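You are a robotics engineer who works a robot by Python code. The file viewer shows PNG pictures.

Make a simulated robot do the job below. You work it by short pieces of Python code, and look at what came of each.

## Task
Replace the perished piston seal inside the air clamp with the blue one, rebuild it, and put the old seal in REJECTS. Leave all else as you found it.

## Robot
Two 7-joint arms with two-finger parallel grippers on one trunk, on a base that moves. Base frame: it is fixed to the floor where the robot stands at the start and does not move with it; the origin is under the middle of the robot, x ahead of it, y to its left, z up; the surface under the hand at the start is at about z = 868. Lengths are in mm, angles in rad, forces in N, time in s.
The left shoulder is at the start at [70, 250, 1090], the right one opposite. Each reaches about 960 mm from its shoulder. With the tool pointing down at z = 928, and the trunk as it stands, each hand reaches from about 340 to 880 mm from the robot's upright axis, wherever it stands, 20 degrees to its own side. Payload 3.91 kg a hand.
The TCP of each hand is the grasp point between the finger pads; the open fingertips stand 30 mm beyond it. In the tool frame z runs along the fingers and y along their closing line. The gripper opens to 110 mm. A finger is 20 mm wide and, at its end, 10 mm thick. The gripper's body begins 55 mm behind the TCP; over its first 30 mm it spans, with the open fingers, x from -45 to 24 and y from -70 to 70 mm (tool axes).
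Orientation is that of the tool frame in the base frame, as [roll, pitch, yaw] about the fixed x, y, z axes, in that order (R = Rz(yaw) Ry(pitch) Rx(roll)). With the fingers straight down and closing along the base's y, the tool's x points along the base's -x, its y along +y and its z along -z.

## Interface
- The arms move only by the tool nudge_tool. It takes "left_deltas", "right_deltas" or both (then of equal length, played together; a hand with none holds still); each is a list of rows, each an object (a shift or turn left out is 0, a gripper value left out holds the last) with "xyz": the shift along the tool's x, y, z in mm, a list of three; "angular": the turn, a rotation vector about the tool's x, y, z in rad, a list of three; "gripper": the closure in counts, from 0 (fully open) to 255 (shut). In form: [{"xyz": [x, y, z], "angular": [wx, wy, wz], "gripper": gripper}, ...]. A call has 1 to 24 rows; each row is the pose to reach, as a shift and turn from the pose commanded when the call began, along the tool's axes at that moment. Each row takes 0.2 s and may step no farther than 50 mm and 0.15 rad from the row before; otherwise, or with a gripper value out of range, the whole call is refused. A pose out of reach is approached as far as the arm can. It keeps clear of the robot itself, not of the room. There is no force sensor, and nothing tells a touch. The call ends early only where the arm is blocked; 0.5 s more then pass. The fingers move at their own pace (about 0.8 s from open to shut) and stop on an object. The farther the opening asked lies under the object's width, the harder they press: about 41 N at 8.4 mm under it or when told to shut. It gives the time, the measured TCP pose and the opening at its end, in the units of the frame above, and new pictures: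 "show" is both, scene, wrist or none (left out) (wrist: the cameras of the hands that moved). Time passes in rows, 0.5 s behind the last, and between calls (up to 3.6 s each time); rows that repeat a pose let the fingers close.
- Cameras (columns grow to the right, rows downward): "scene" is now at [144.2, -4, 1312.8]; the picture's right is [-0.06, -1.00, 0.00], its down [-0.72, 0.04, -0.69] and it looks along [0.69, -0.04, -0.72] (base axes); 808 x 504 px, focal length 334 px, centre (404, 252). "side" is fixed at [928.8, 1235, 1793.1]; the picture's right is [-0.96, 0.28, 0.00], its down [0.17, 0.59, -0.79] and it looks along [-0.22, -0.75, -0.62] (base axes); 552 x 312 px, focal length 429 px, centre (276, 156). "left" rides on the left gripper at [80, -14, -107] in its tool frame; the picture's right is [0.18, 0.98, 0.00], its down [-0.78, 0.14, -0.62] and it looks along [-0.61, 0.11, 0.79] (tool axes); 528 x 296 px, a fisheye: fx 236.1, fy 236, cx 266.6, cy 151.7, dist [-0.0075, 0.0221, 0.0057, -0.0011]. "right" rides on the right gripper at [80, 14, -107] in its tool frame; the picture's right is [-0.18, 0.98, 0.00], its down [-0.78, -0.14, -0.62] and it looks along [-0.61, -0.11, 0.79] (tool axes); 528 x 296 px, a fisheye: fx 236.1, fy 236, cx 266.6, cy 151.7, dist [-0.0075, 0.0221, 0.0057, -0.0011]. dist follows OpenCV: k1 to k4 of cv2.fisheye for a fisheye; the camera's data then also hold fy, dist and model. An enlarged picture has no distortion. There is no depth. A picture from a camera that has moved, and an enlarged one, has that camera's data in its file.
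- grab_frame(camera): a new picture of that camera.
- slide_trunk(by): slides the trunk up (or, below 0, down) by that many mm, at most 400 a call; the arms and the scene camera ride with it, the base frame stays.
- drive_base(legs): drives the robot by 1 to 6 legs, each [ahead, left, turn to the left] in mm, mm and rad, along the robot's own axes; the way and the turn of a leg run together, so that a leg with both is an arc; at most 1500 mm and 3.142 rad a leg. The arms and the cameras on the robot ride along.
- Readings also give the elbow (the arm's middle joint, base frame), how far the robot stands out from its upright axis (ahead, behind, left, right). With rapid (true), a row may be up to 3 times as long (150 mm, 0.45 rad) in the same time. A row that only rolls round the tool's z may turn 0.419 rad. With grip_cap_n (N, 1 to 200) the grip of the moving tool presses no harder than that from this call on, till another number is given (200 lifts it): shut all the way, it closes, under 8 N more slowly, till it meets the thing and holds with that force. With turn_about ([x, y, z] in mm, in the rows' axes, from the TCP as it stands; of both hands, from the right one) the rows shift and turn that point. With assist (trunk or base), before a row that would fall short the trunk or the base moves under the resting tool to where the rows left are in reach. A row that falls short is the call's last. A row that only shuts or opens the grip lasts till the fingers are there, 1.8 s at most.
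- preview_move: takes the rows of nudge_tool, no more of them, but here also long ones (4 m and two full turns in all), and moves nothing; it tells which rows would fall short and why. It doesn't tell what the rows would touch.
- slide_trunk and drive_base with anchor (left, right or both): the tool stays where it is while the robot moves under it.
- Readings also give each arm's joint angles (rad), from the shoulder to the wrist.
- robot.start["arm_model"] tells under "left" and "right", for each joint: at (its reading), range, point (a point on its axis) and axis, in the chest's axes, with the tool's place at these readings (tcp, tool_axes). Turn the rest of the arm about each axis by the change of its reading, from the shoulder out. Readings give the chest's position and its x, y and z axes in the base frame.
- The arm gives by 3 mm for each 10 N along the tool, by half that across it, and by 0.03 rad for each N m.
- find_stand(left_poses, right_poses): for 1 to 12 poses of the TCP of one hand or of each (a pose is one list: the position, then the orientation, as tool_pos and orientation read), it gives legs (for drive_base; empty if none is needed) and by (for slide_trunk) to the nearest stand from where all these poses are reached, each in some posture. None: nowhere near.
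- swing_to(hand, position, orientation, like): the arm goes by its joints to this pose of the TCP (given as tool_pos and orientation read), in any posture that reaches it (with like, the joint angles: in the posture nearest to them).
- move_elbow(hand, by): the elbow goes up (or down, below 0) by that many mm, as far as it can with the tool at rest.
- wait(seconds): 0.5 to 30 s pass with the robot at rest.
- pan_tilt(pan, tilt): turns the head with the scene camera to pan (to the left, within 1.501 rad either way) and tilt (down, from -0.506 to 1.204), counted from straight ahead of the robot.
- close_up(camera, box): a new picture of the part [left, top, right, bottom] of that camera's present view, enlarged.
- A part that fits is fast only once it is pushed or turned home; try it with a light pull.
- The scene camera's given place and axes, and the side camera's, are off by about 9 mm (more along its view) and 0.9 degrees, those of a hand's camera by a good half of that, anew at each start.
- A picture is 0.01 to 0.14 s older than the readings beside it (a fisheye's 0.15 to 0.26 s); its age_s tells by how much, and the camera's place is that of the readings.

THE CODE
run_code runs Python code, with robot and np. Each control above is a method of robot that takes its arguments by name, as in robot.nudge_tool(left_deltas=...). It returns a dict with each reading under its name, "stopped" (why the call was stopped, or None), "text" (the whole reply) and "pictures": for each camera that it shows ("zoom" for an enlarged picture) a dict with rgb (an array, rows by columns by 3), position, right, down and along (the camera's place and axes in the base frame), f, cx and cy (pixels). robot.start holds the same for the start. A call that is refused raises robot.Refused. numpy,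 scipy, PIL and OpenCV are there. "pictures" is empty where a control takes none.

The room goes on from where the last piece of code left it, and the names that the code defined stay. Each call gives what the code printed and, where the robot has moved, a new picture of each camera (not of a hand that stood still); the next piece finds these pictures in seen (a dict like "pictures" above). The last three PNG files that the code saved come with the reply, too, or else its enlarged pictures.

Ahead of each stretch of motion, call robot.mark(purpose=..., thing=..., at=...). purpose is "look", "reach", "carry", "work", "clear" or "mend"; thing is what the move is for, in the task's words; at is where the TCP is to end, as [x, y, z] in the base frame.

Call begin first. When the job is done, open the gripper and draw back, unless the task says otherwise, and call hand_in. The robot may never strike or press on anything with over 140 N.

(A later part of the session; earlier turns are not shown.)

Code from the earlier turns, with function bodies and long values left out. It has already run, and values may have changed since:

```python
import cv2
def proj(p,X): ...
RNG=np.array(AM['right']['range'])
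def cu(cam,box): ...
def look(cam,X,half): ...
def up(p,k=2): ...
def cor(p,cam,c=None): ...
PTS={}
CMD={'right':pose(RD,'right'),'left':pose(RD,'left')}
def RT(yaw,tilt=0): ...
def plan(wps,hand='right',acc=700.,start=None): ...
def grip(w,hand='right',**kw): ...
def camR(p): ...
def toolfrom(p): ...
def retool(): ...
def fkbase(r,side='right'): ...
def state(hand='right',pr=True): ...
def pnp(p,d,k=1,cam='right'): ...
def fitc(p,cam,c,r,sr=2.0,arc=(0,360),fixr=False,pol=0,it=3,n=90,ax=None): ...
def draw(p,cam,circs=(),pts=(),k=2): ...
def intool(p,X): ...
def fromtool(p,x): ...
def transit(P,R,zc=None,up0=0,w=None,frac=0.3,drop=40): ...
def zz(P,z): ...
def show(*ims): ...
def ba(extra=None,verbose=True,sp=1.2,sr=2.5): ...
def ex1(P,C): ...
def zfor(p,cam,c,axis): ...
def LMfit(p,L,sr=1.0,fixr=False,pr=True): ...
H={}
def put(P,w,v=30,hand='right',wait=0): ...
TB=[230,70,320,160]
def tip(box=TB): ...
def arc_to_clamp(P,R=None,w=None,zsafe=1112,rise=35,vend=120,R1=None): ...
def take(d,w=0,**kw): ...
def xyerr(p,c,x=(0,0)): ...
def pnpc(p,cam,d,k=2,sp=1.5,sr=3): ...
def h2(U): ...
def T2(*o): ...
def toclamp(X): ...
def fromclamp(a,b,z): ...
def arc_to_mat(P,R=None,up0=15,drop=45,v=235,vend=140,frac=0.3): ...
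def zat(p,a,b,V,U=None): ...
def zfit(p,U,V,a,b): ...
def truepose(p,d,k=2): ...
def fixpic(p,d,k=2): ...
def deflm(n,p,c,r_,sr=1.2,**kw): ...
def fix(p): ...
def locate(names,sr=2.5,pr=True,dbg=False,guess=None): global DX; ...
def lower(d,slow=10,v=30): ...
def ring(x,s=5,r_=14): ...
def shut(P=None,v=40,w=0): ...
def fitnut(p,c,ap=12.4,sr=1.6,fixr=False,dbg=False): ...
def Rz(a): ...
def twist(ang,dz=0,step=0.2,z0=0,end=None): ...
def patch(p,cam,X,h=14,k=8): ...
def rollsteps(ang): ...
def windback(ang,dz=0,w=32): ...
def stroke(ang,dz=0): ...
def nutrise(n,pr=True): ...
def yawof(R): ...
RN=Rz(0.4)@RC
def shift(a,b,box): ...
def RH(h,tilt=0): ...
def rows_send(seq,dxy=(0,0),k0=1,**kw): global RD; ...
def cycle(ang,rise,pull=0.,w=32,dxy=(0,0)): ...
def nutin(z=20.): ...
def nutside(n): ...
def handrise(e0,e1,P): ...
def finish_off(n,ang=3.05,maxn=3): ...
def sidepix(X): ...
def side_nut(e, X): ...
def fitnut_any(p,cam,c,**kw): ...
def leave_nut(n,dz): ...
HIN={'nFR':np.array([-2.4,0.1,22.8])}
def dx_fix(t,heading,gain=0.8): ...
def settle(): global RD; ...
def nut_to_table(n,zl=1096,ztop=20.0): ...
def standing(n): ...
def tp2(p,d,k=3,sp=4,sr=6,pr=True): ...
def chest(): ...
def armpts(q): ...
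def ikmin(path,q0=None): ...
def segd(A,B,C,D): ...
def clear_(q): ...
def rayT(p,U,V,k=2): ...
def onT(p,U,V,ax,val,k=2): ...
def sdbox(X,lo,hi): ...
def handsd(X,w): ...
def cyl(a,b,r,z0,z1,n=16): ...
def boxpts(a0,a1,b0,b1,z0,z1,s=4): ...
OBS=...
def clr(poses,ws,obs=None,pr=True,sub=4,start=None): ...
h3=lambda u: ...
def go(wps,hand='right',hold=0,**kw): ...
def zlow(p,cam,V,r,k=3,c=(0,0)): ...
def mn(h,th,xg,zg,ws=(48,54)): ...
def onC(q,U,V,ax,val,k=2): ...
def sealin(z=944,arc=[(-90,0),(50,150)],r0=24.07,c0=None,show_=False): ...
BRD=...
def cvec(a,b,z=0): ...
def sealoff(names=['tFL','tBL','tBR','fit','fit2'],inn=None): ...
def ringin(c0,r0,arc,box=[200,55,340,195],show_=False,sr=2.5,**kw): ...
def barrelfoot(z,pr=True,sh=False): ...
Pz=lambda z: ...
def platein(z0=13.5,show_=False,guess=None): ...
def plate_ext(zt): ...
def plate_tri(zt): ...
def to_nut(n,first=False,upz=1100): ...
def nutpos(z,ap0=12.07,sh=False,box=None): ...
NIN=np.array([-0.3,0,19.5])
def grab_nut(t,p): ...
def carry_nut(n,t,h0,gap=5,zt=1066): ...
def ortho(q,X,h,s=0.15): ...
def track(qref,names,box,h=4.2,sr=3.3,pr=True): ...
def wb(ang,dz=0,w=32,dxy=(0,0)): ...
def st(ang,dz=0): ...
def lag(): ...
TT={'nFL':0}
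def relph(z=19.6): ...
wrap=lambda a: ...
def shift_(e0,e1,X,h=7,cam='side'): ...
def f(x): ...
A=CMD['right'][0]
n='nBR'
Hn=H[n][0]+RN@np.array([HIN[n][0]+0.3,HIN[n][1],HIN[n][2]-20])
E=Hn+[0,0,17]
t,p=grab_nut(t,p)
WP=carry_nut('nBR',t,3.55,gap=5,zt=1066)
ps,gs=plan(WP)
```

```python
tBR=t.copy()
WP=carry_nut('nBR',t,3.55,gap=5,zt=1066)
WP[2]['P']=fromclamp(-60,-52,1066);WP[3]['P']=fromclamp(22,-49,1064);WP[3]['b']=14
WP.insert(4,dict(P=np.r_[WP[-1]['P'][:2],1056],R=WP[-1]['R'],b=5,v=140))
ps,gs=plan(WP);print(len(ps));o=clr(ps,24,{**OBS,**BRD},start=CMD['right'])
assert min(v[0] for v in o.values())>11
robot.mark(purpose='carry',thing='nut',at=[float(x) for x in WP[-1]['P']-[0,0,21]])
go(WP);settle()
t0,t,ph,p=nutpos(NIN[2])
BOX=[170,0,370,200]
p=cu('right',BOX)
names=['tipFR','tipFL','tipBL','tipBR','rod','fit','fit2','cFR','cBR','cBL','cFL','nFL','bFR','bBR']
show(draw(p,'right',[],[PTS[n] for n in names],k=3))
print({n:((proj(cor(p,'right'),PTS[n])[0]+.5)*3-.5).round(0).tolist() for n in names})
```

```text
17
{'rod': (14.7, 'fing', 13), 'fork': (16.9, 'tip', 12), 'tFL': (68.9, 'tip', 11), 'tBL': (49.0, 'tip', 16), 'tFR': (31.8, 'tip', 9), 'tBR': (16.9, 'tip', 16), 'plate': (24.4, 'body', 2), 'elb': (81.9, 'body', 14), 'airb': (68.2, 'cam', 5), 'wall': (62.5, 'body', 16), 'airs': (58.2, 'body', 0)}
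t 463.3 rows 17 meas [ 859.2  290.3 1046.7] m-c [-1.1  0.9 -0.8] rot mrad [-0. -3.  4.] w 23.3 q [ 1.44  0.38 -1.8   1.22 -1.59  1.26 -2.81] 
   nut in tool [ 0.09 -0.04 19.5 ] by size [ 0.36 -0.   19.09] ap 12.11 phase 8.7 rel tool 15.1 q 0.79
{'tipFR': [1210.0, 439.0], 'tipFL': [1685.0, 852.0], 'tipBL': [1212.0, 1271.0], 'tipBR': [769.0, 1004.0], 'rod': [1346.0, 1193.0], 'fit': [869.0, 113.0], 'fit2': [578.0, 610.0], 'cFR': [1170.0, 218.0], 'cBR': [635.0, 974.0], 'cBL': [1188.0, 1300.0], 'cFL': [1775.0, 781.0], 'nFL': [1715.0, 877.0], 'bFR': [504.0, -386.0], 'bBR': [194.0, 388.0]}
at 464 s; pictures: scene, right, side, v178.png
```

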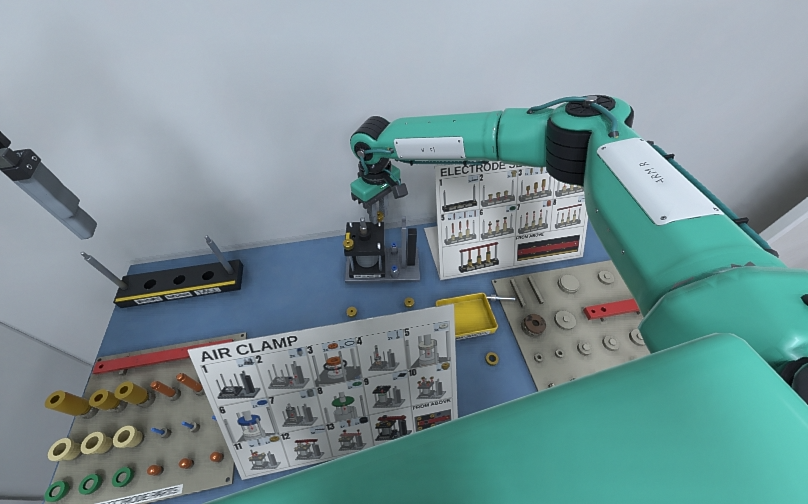

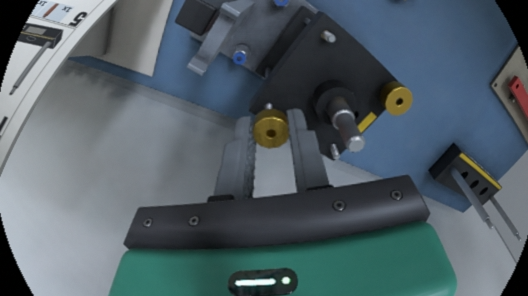

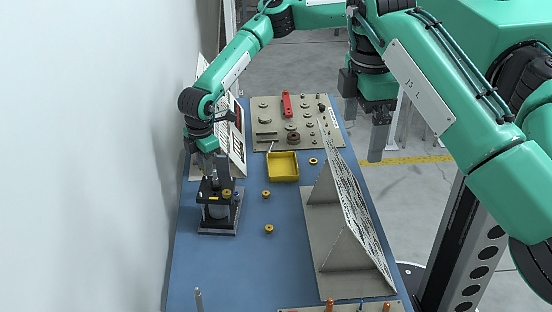

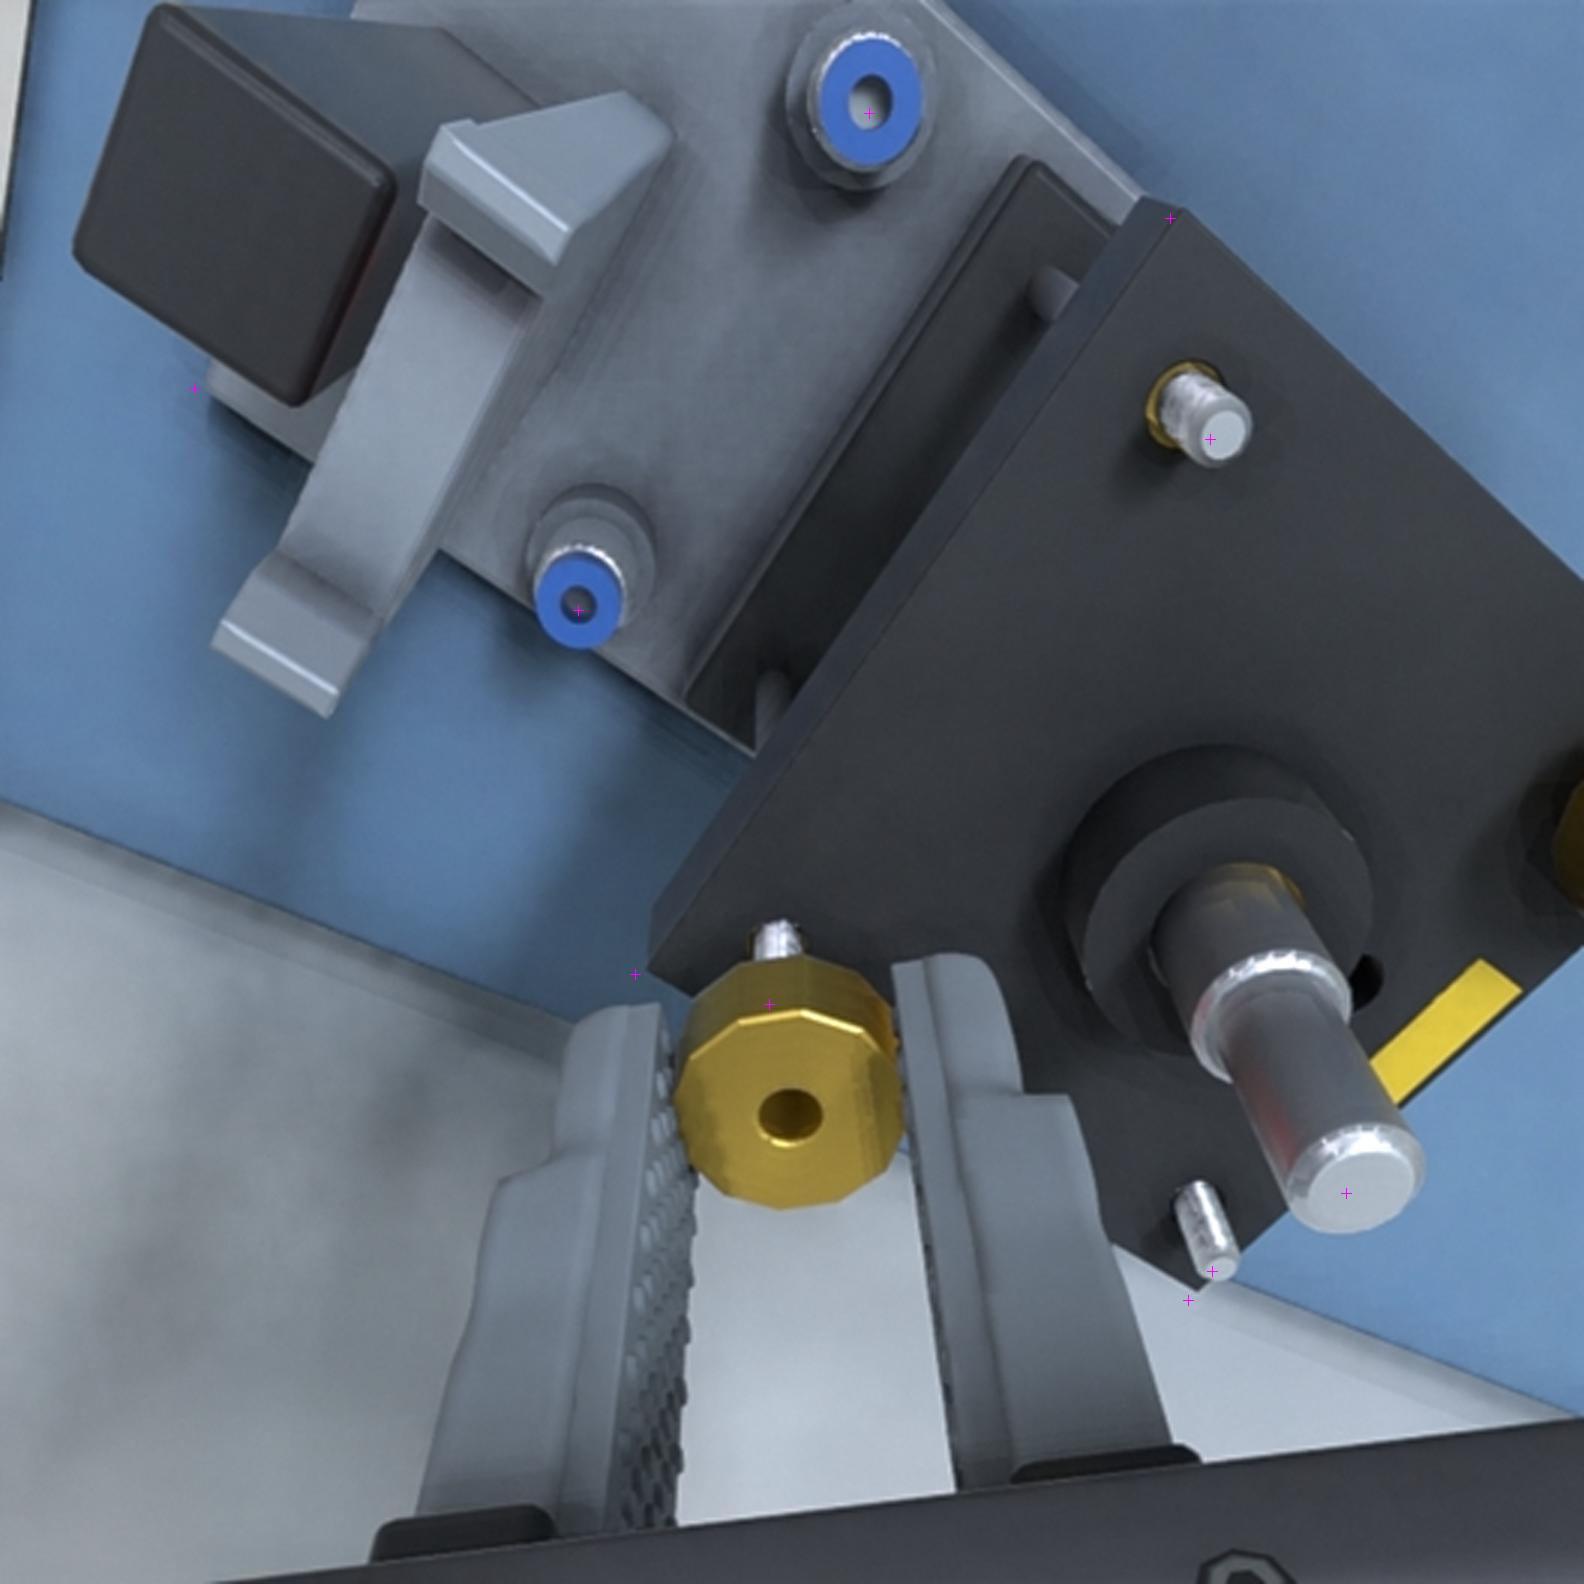

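```python
def crops(p,d,k=3,h=60,z=3):
    im=up(p,k);im=np.pad(im,((h,h),(h,h),(0,0)));out=[]
    for n,(u,v) in d.items():
        c=cv2.resize(im[int(v):int(v)+2*h,int(u):int(u)+2*h],None,fx=z,fy=z,interpolation=cv2.INTER_CUBIC).copy()
        cv2.drawMarker(c,(int((u-int(u)+h+.5)*z),int((v-int(v)+h+.5)*z)),(255,0,255),cv2.MARKER_CROSS,12,1);out.append(c)
    rows=[np.hstack(out[i:i+4]) for i in range(0,len(out),4)];W=max(r.shape[1] for r in rows)
    show(np.vstack([np.pad(r,((0,0),(0,W-r.shape[1]),(0,0))) for r in rows]))
d={'tipFR':(1223,435),'tipBL':(1221,1266),'rod':(1356,1182),'fit':(870,102),'fit2':(579,604)}
crops(p,d)
q=tp2(p,d)
q2=tp2(p,{**d,'cFR':(1185,208),'cBR':(647,971),'cBL':(1197,1291)})
for qq in (q,q2):
    P,R=toolfrom(qq);print('nut bottom - tip',(P+R@(t+[0,0,20.3])-PTS['tipBR']).round(2), 'by t0',(P+R@(t0+[0,0,20.3])-PTS['tipBR']).round(2))
Q=cor(q,'right')
im=draw(q,'right',[(np.r_[PTS['tipBR'][:2],z],3.0) for z in (989.1,993,997)]+[(PTS[n],3) for n in('tipFR','tipBL')],k=3)
show(cv2.resize(im[850:1100,650:950],None,fx=3,fy=3))
```

```text
true [ 859.55  290.59 1047.94] [  34.83  -35.61 1047.94] true-cmd [-0.73  1.22  0.46] rot [ 7.5 -5.7  2.4] rms 0.87
{'tipFR': [-1.1, -1.1], 'tipBL': [-0.9, -0.9], 'rod': [0.9, 1.2], 'fit': [0.7, 0.9], 'fit2': [0.4, -0.2]}
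true [ 859.56  290.42 1047.9 ] [  34.89  -35.77 1047.9 ] true-cmd [-0.72  1.05  0.42] rot [ 7.  -6.6  0.9] rms 0.9
{'tipFR': [-0.5, -1.2], 'tipBL': [-0.2, -1.0], 'rod': [1.6, 1.2], 'fit': [1.1, 0.6], 'fit2': [0.9, -0.2], 'cFR': [-1.3, 0.7], 'cBR': [-0.9, -0.6], 'cBL': [-0.7, 0.1]}
nut bottom - tip [-1.06  0.93  5.45] by t0 [-0.8   1.01  5.04]
nut bottom - tip [-1.02  0.74  5.4 ] by t0 [-0.76  0.82  5.  ]
at 464 s; pictures: v179.png, v180.png
```

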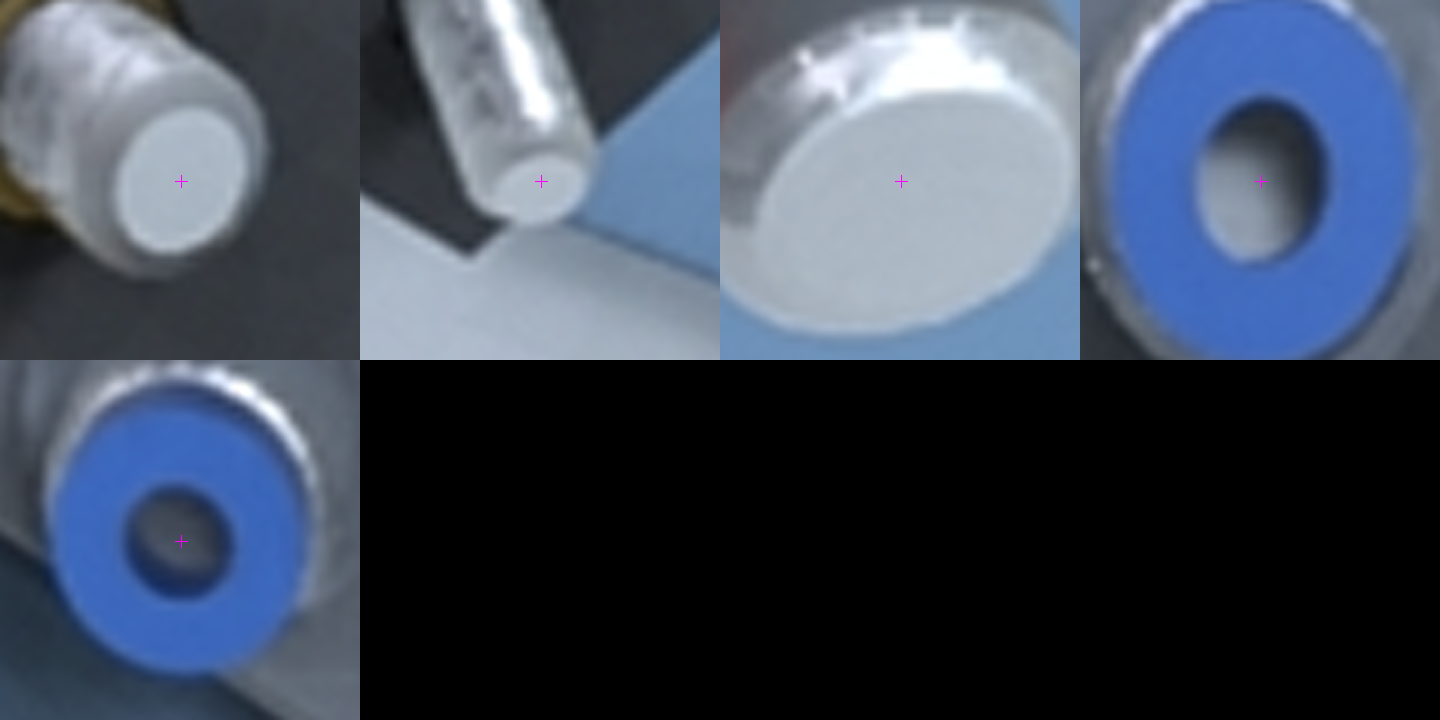

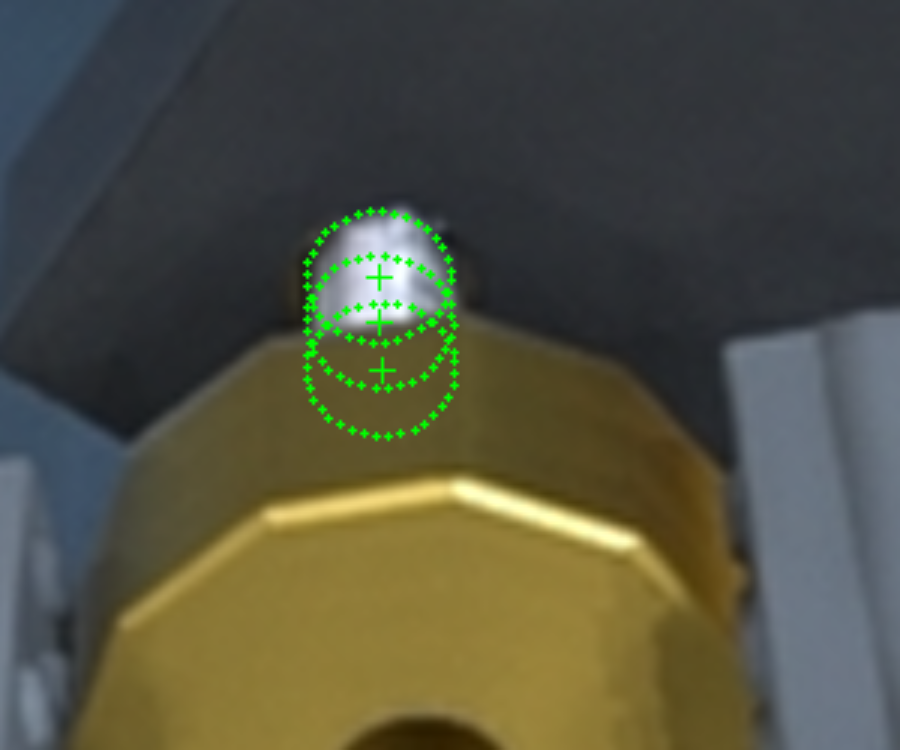

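```python
d={'tipFR':(1223,435),'tipBL':(1221,1268.7),'rod':(1360,1192),'fit':(870.5,102),'fit2':(578.3,604.3)}
q=tp2(p,d);qBR=q
P,R=toolfrom(q);tt=np.array([0.1,-0.03,19.4]);off=P+R@(tt+[0,0,20.3])-PTS['tipBR'];print(off.round(2))
im=draw(q,'right',[(np.r_[PTS['tipBR'][:2],z],3.0) for z in (989.1,993)],k=3)
show(cv2.resize(im[850:1100,650:950],None,fx=3,fy=3))
```

```text
true [ 859.53  290.75 1046.81] [  34.74  -35.47 1046.81] true-cmd [-0.75  1.38 -0.67] rot [ 7.2 -7.1  1.8] rms 0.38
{'tipFR': [-0.5, -0.5], 'tipBL': [-0.4, -0.3], 'rod': [0.4, 0.4], 'fit': [0.4, 0.4], 'fit2': [0.2, 0.0]}
[-0.78  1.16  4.01]
at 464 s; pictures: v181.png
```

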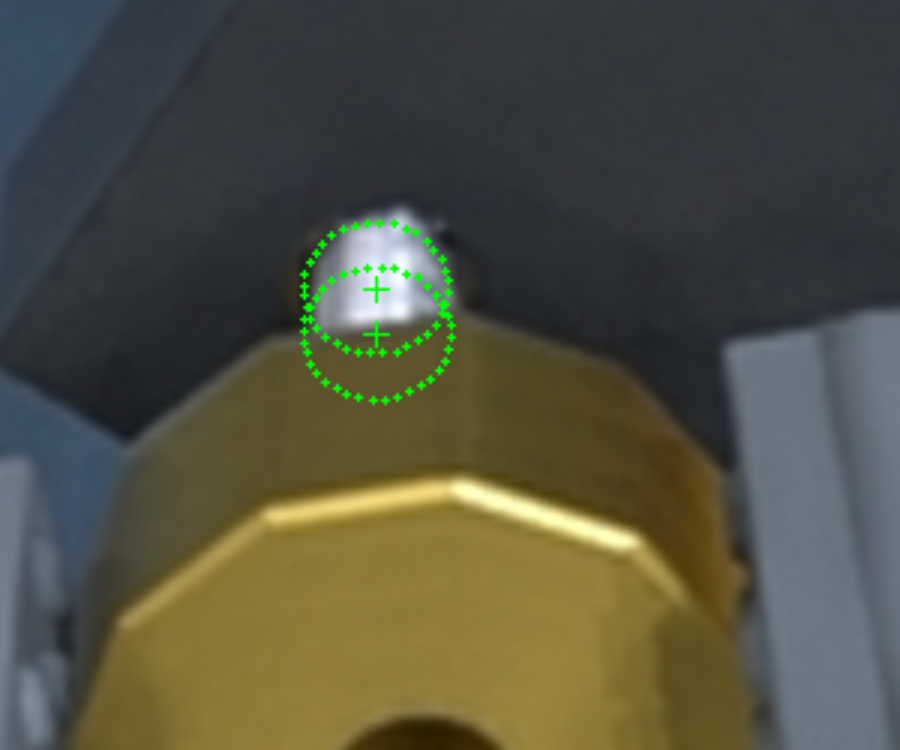

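```python
go([dict(P=CMD['right'][0]+[0.65,-0.9,-1.8],v=30)]);settle()
NB=['tipFR','tipBL','rod','fit','fit2','cFR','cBR']
q,P,R=track(qBR,NB,BOX)
off=P+R@(tt+[0,0,20.3])-PTS['tipBR'];print(off.round(2))
im=draw(q,'right',[(np.r_[PTS['tipBR'][:2],z],3.0) for z in (989.1,993)],k=3)
show(cv2.resize(im[850:1100,650:950],None,fx=3,fy=3))
```

```text
t 464.3 rows 1 meas [ 860.8  290.6 1045.7] m-c [-0.1  2.1  0. ] rot mrad [ 2. -3.  1.] w 23.3 q [ 1.44  0.38 -1.8   1.21 -1.59  1.26 -2.82] 
   true [ 860.15  289.8  1045.61] true-cmd [-0.78  1.32 -0.07] rot [ 4.  -5.1  3.4] {'tipFR': 0.99, 'tipBL': 0.98, 'rod': 0.96, 'fit2': 0.98, 'cFR': 0.99, 'cBR': 0.95}
[-0.24  0.08  2.81]
at 465 s; pictures: scene, side, v182.png
```

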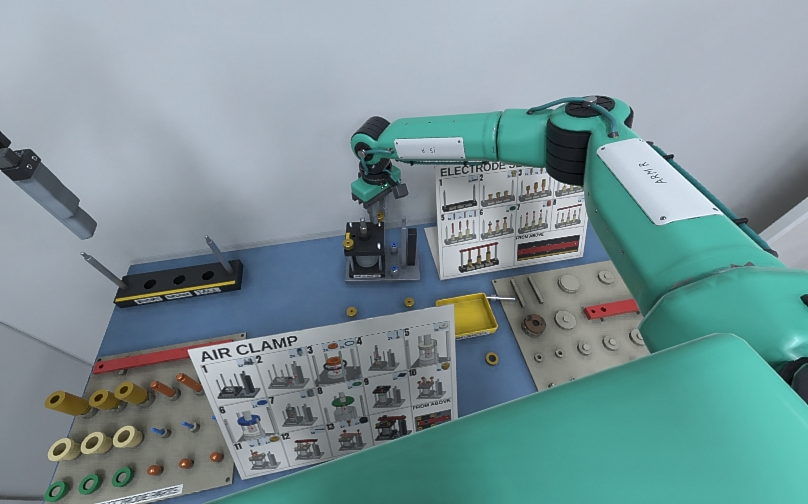

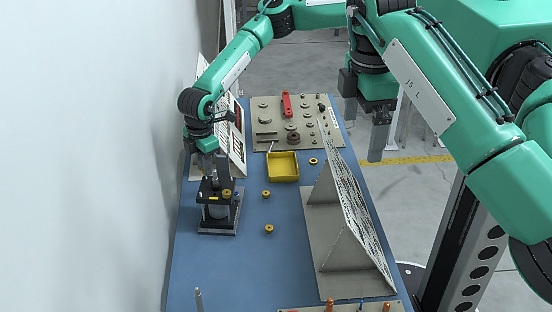

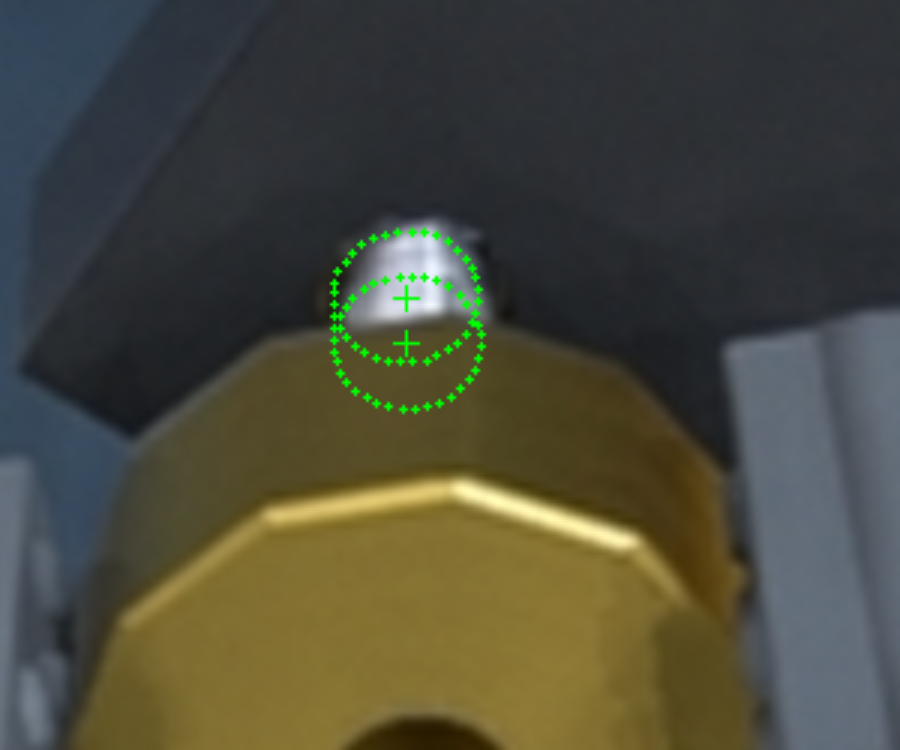

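```python
go([dict(P=CMD['right'][0]+[0.15,0.15,-14.4],v=25)]);settle()
q,P,R=track(qBR,NB,BOX)
t0,t1,ph,p=nutpos(NIN[2]);print('nut top',(P+R@tt).round(2))
for h in (0.2,0.3,0.4,0.5,0.6):
    print(h,end=' ');clr([(P-[0,0,4],RH(h))],33,{**OBS,**BRD})
```

```text
t 466.0 rows 4 meas [ 861.7  291.3 1032. ] m-c [0.6 2.7 0.7] rot mrad [3. 0. 3.] w 23.3 q [ 1.42  0.37 -1.81  1.18 -1.6   1.24 -2.83] 
   true [ 860.57  290.09 1032.32] true-cmd [-0.51  1.46  1.04] rot [ 6.2 -1.9  5.2] {'tipFR': 0.99, 'tipBL': 0.82, 'fit2': 0.98, 'cFR': 0.99}
   nut in tool [ 0.18 -0.02 19.5 ] by size [ 0.35  0.01 19.24] ap 12.09 phase 8.6 rel tool 14.9 q 0.81
nut top [ 860.53  290.14 1012.92]
0.2 {'rod': (9.1, 'fing', 0), 'fork': (32.8, 'fing', 0), 'tFL': (67.3, 'fing', 0), 'tBL': (40.7, 'tip', 0), 'tFR': (48.6, 'tip', 0), 'tBR': (13.3, 'tip', 0), 'plate': (9.3, 'tip', 0), 'elb': (89.7, 'body', 0), 'airb': (261.3, 'box', 0), 'wall': (5.6, 'cam', 0), 'airs': (232.8, 'wrist', 0)}
0.3 {'rod': (9.9, 'fing', 0), 'fork': (35.9, 'fing', 0), 'tFL': (68.2, 'fing', 0), 'tBL': (41.9, 'tip', 0), 'tFR': (46.4, 'tip', 0), 'tBR': (13.3, 'tip', 0), 'plate': (9.3, 'tip', 0), 'elb': (90.1, 'body', 0), 'airb': (261.5, 'body', 0), 'wall': (7.2, 'cam', 0), 'airs': (232.8, 'wrist', 0)}
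0.4 {'rod': (10.2, 'fing', 0), 'fork': (39.0, 'fing', 0), 'tFL': (68.8, 'fing', 0), 'tBL': (43.4, 'tip', 0), 'tFR': (44.3, 'tip', 0), 'tBR': (13.3, 'tip', 0), 'plate': (9.3, 'tip', 0), 'elb': (91.2, 'body', 0), 'airb': (257.9, 'body', 0), 'wall': (10.9, 'cam', 0), 'airs': (232.8, 'wrist', 0)}
0.5 {'rod': (10.1, 'fing', 0), 'fork': (41.7, 'fing', 0), 'tFL': (68.6, 'fing', 0), 'tBL': (45.3, 'tip', 0), 'tFR': (42.7, 'tip', 0), 'tBR': (13.3, 'tip', 0), 'plate': (9.3, 'tip', 0), 'elb': (93.3, 'body', 0), 'airb': (254.9, 'body', 0), 'wall': (14.7, 'cam', 0), 'airs': (232.8, 'wrist', 0)}
0.6 {'rod': (9.5, 'fing', 0), 'fork': (43.9, 'fing', 0), 'tFL': (67.6, 'fing', 0), 'tBL': (47.5, 'tip', 0), 'tFR': (41.4, 'tip', 0), 'tBR': (13.4, 'tip', 0), 'plate': (9.3, 'tip', 0), 'elb': (96.3, 'body', 0), 'airb': (252.3, 'body', 0), 'wall': (19.9, 'cam', 0), 'airs': (232.8, 'wrist', 0)}
at 466 s; pictures: scene, right, side, 1065_zoom.png, 1066_zoom.png
```

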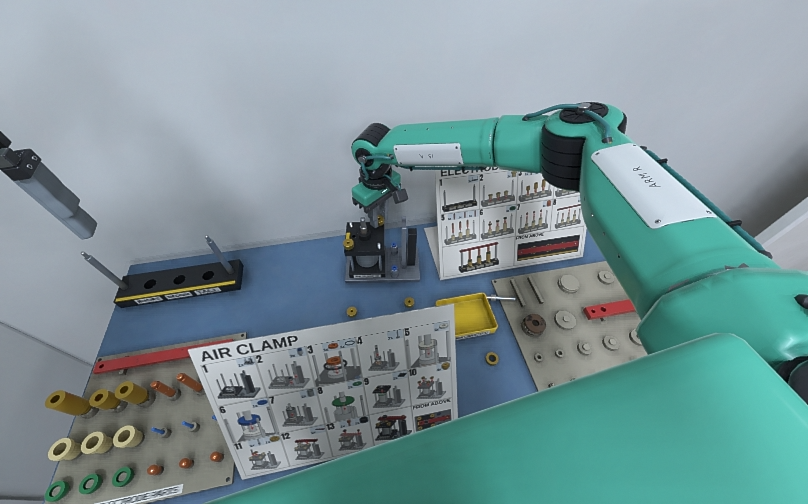

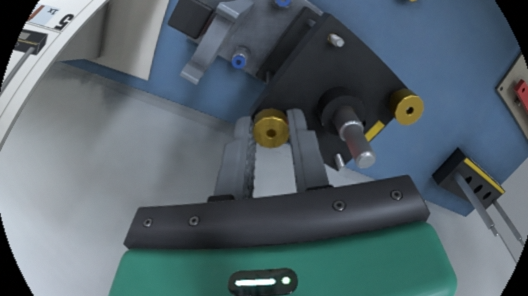

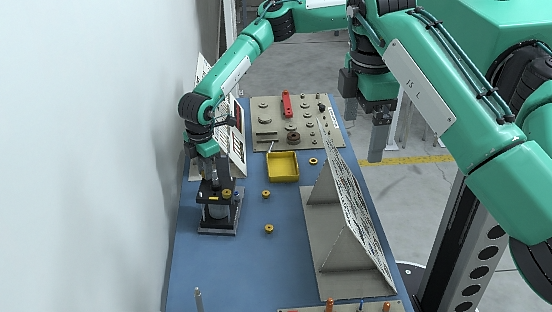

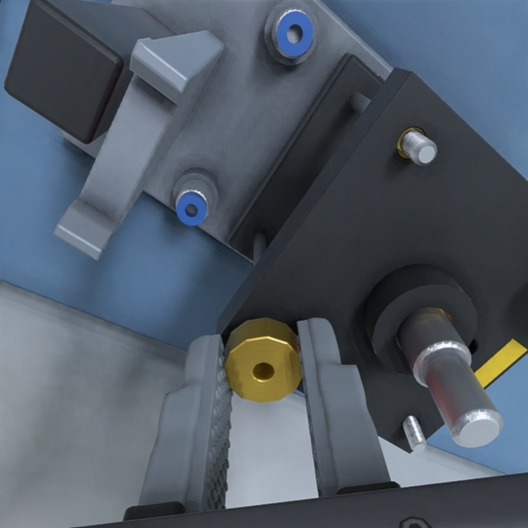

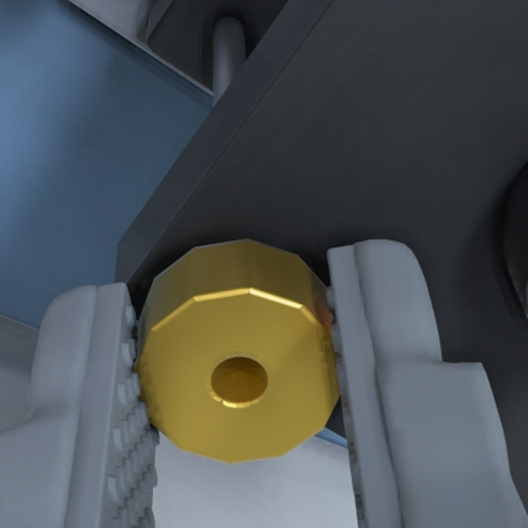

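```python
robot.mark(purpose='work',thing='nut',at=[float(x) for x in CMD['right'][0]-[0,0,3]])
print(relph())
st(3.05,-0.5);TT['nBR']=3.05;settle();print(lag(),relph())
t0,t1,ph,p=nutpos(NIN[2])
s=look('scene',fromclamp(0,0,1000),60);p=cu('right',[190,0,390,200]);show(up(s,1),up(p,1))
```

```text
(np.float64(15.104127040773239), np.float64(8.776083726544732))
t 468.6 rows 9 m-c [-1.5  3.5  0.5] rot [0. 1. 4.] w 23.3 j7 0.223 
0.0025926535892844774 (np.float64(14.76176822340059), np.float64(13.54756789549578))
   nut in tool [ 0.18 -0.03 19.5 ] by size [ 0.47  0.01 19.06] ap 12.11 phase 13.4 rel tool 14.6 q 0.74
at 469 s; pictures: scene, right, side, v183.png
```

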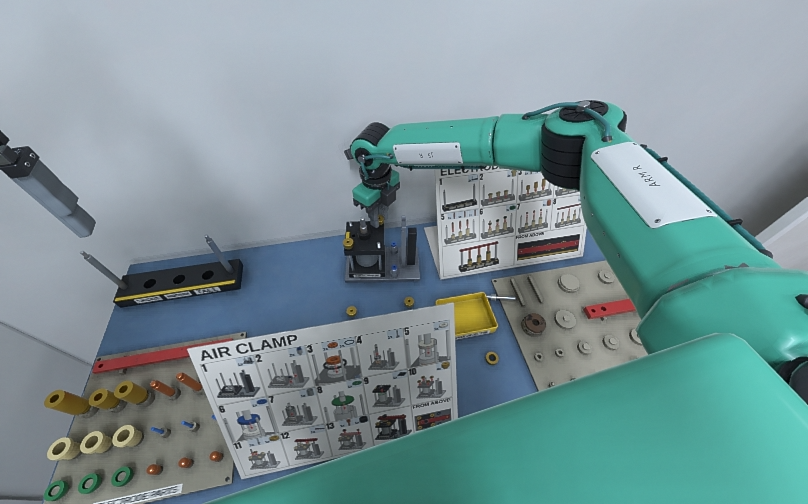

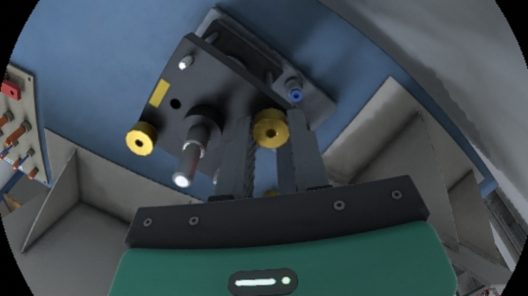

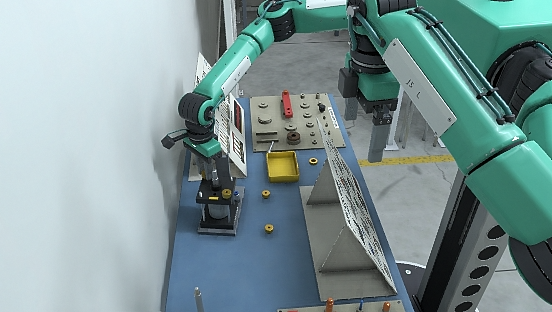

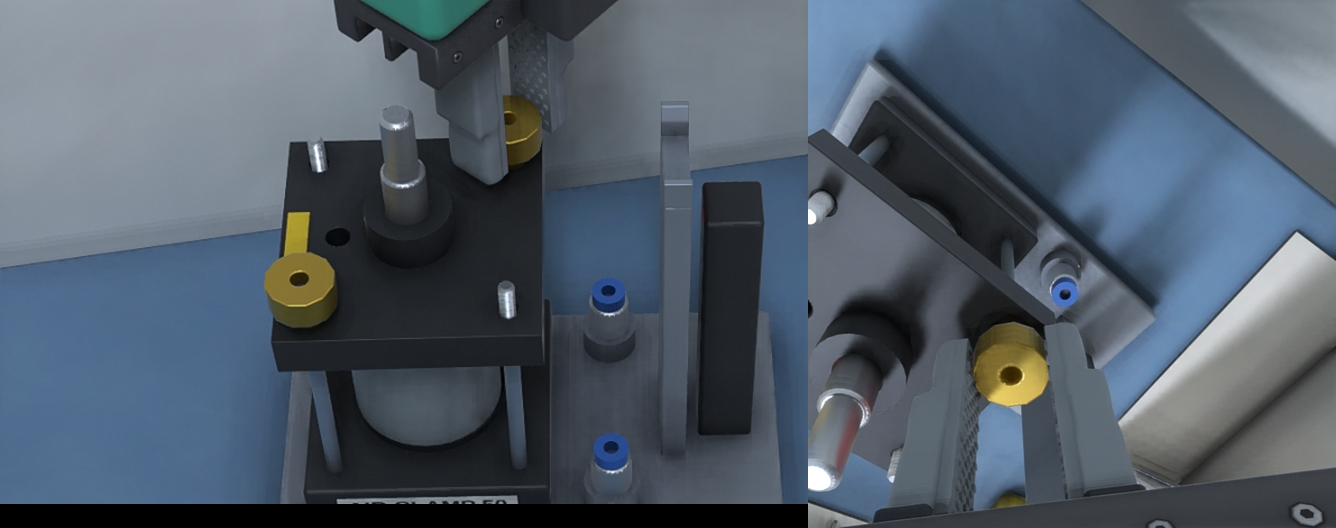

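```python
def nuth(qref,names,box,pr=False):
    q,P,R=track(qref,names,box,pr=pr)
    p=cu('right',TB);c,ap,ph,qq=fitnut(p,fromtool(p,[0,0,19.5]),sr=3.0);o=cor(p,'right')['position'];d=R@(intool(p,c)-intool(p,o));o2=P+R@intool(p,o)
    return q,P,R,o2,d,intool(p,c),ap
def nutz(n,qref,names,box):
    q,P,R,o,d,t,ap=nuth(qref,names,box);tip=PTS['tip'+n[1:]]
    s=((tip-o)[:2]@d[:2])/(d[:2]@d[:2]);X=o+s*d;X2=o+d*12.07/ap
    print('   top z by axis',X[2].round(2),'side',(X-tip)[:2].round(2),'by size',X2.round(2),'in tool',t.round(2),'tool',P.round(2),'expect',round(1013.6-TT[n]/2/np.pi,2))
    return q
wb(3.05,0.6);settle();q1=nutz('nBR',q,NB,BOX)
st(3.05,-0.5);TT['nBR']+=3.05;print(lag())
wb(3.05);settle();q2=nutz('nBR',q,NB,BOX)
```

```text
t 472.3 rows 11 m-c [-1.2  3.6 -0.1] rot [-0.  2.  4.] w 23.4 j7 -2.827 
   top z by axis 1012.99 side [-0.14  0.49] by size [ 860.45  290.31 1012.86] in tool [-0.52 -0.02 19.5 ] tool [ 860.06  290.13 1032.26] expect 1013.11
t 475.1 rows 9 m-c [ 0.1  1.5 -0.6] rot [ 3. -2.  1.] w 23.4 j7 0.223 
1.0023880190052257
t 478.2 rows 11 m-c [-0.1  1.5 -0.5] rot [-2.  1.  3.] w 23.7 j7 -2.824 
   top z by axis 1012.52 side [-0.13  0.47] by size [ 860.52  290.31 1012.3 ] in tool [-0.33 -0.02 19.5 ] tool [ 860.25  290.23 1031.76] expect 1012.63
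at 479 s; pictures: scene, right, side, 1080_zoom.png, 1084_zoom.png, 1085_zoom.png
```

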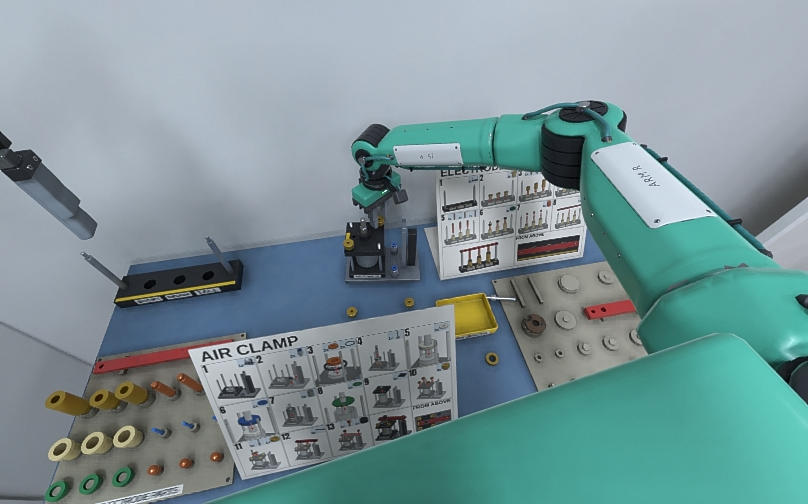

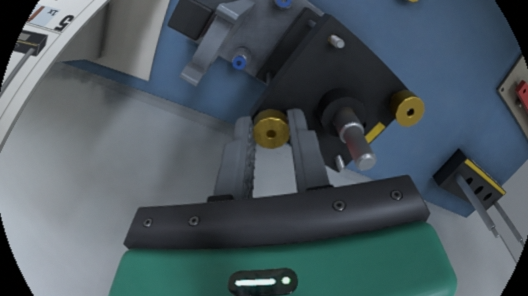

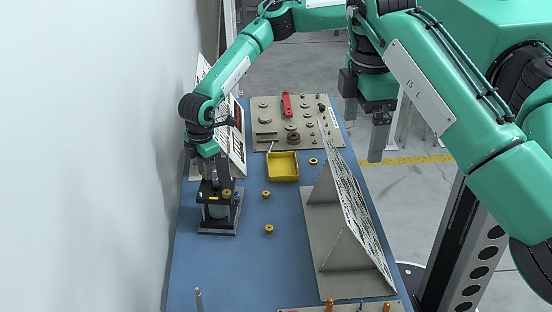

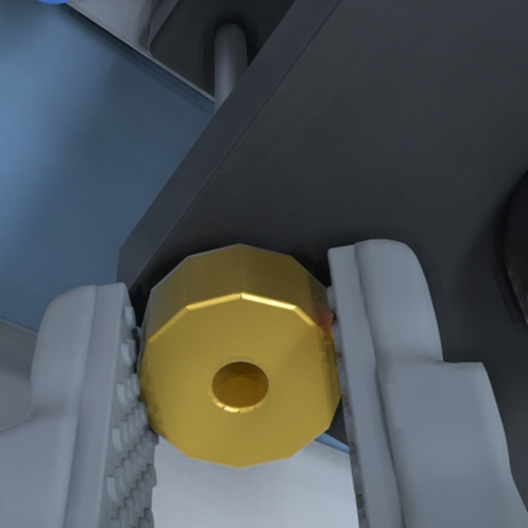

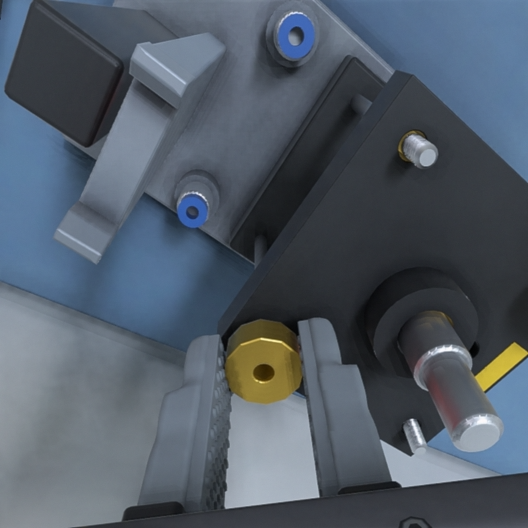

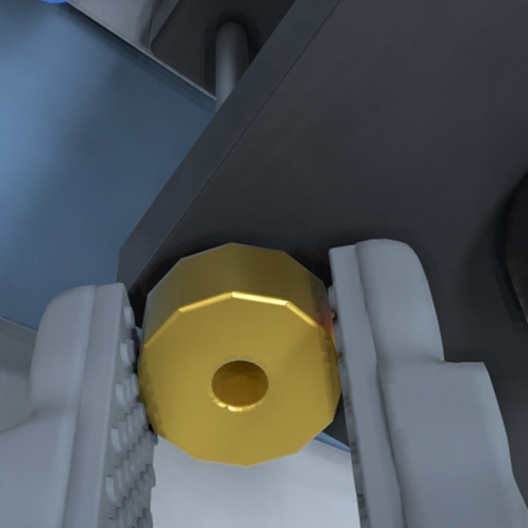

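```python
for i in range(6):
    a0=relph()[0]
    st(3.05,-0.485);TT['nBR']+=3.05;l=lag();print('  lag',round(l,1),'TT',round(TT['nBR'],2))
    if abs(l)>18: break
    wb(3.05)
settle();q3=nutz('nBR',q2,NB,BOX);print(relph())
```

```text
t 480.9 rows 9 m-c [ 0.   1.4 -0.5] rot [ 3.  3. -2.] w 23.7 j7 0.225 
  lag -2.0 TT 9.15
t 484.0 rows 11 m-c [ 0.5  1.7 -0.1] rot [-1. -0.  4.] w 23.9 j7 -2.829 
t 486.2 rows 9 m-c [-1.   2.6 -0. ] rot [-2.  2. -3.] w 23.9 j7 0.229 
  lag -3.0 TT 12.2
t 489.4 rows 11 m-c [ 1.3  1.9 -1.1] rot [-2.  3.  3.] w 23.5 j7 -2.831 
t 491.7 rows 9 m-c [-1.1  1.5 -1.2] rot [ 3. -2. -4.] w 23.5 j7 0.232 
  lag -4.0 TT 15.25
t 494.8 rows 11 m-c [-0.4  1.8 -0.4] rot [ 1.  2. -1.] w 23.6 j7 -2.824 
t 497.0 rows 9 m-c [-0.1  2.  -0.4] rot [-0.  3.  7.] w 23.1 j7 0.215 
  lag 7.0 TT 18.3
t 500.2 rows 11 m-c [ 0.1  2.1 -0. ] rot [-0.  4.  2.] w 23.0 j7 -2.827 
t 502.5 rows 9 m-c [-0.8  3.9 -0.7] rot [-0. -3. -3.] w 23.0 j7 0.232 
  lag -3.0 TT 21.35
t 505.7 rows 11 m-c [-1.5  2.2 -0.1] rot [-1.  3.  4.] w 23.7 j7 -2.829 
t 508.2 rows 9 m-c [-1.9  2.1 -0.1] rot [-3.  3. 12.] w 23.7 j7 0.215 
  lag 12.0 TT 24.4
t 511.4 rows 11 m-c [-0.2  2.   0.7] rot [-1.  5.  4.] w 23.7 j7 -2.833 
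   top z by axis 1010.98 side [-0.11  0.39] by size [ 860.81  290.31 1010.32] in tool [-0.24 -0.05 19.5 ] tool [ 860.95  290.36 1029.42] expect 1009.72
(np.float64(25.799897291698738), np.float64(19.517995772273537))
at 513 s; pictures: scene, right, side, 1106_zoom.png, 1107_zoom.png, 1108_zoom.png
```

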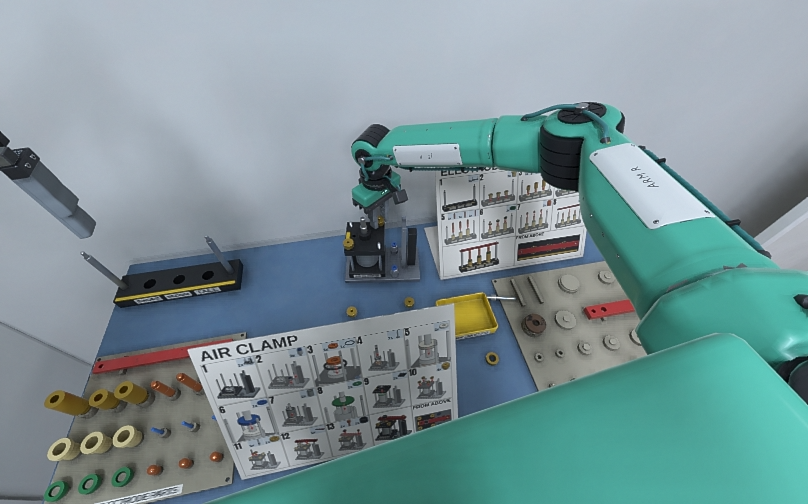

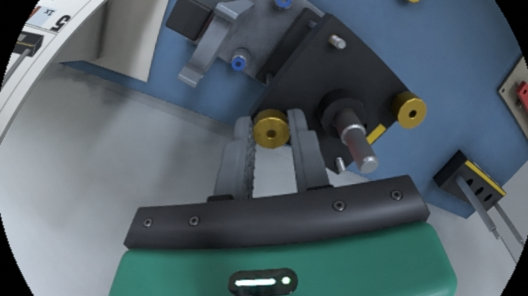

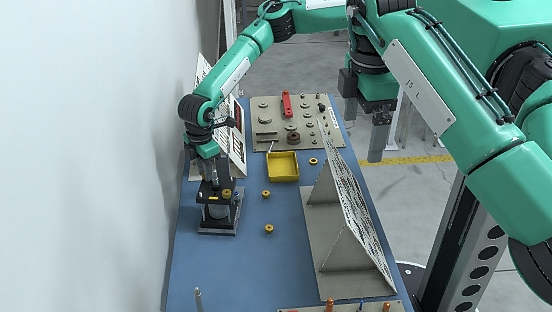

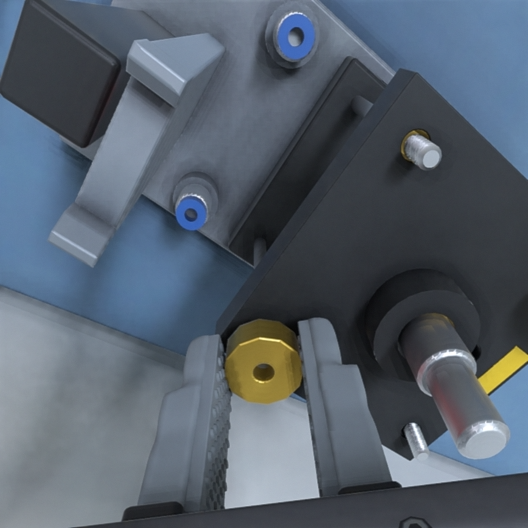

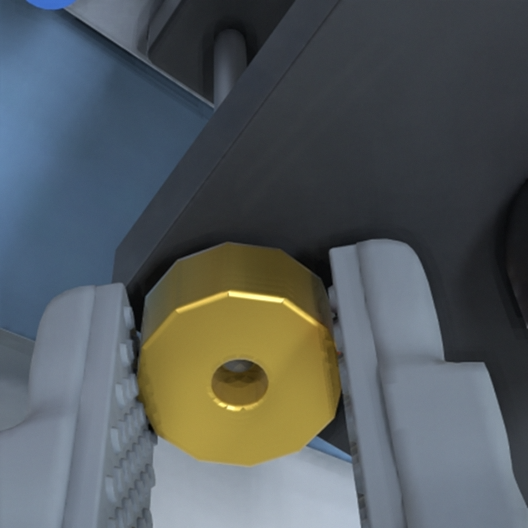

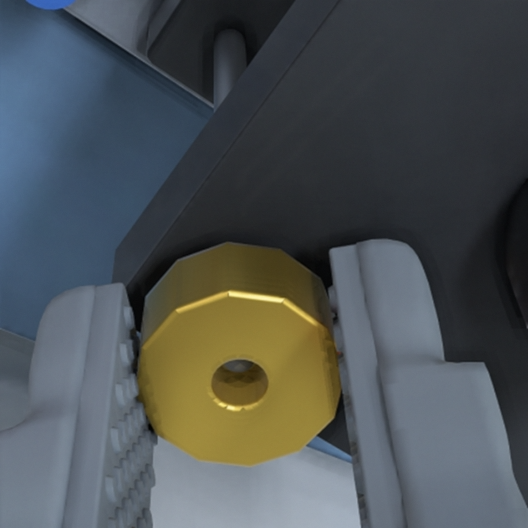

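```python
q,P,R=track(qBR,NB,BOX);p=q
names=['tipFR','tipBL','rod','fit','fit2','cFR','cBR']
d={n:tuple(((proj(cor(q,'right'),PTS[n])[0]+.5)*3-.5)) for n in names};print({n:np.round(v,1) for n,v in d.items()})
crops(p,d)
```

```text
true [ 860.83  290.86 1026.3 ] true-cmd [-0.25  2.23 -1.67] rot [-1.4  3.9  6.8] {'tipFR': 0.98, 'fit2': 0.98, 'cFR': 0.99}
{'tipFR': array([1291.7,  472.9]), 'tipBL': array([1264.7, 1375.8]), 'rod': array([1454.8, 1344.3]), 'fit': array([892.2, 110.8]), 'fit2': array([573.1, 644.6]), 'cFR': array([1246.4,  222.5]), 'cBR': array([ 633.8, 1052.9])}
at 513 s; pictures: v184.png
```

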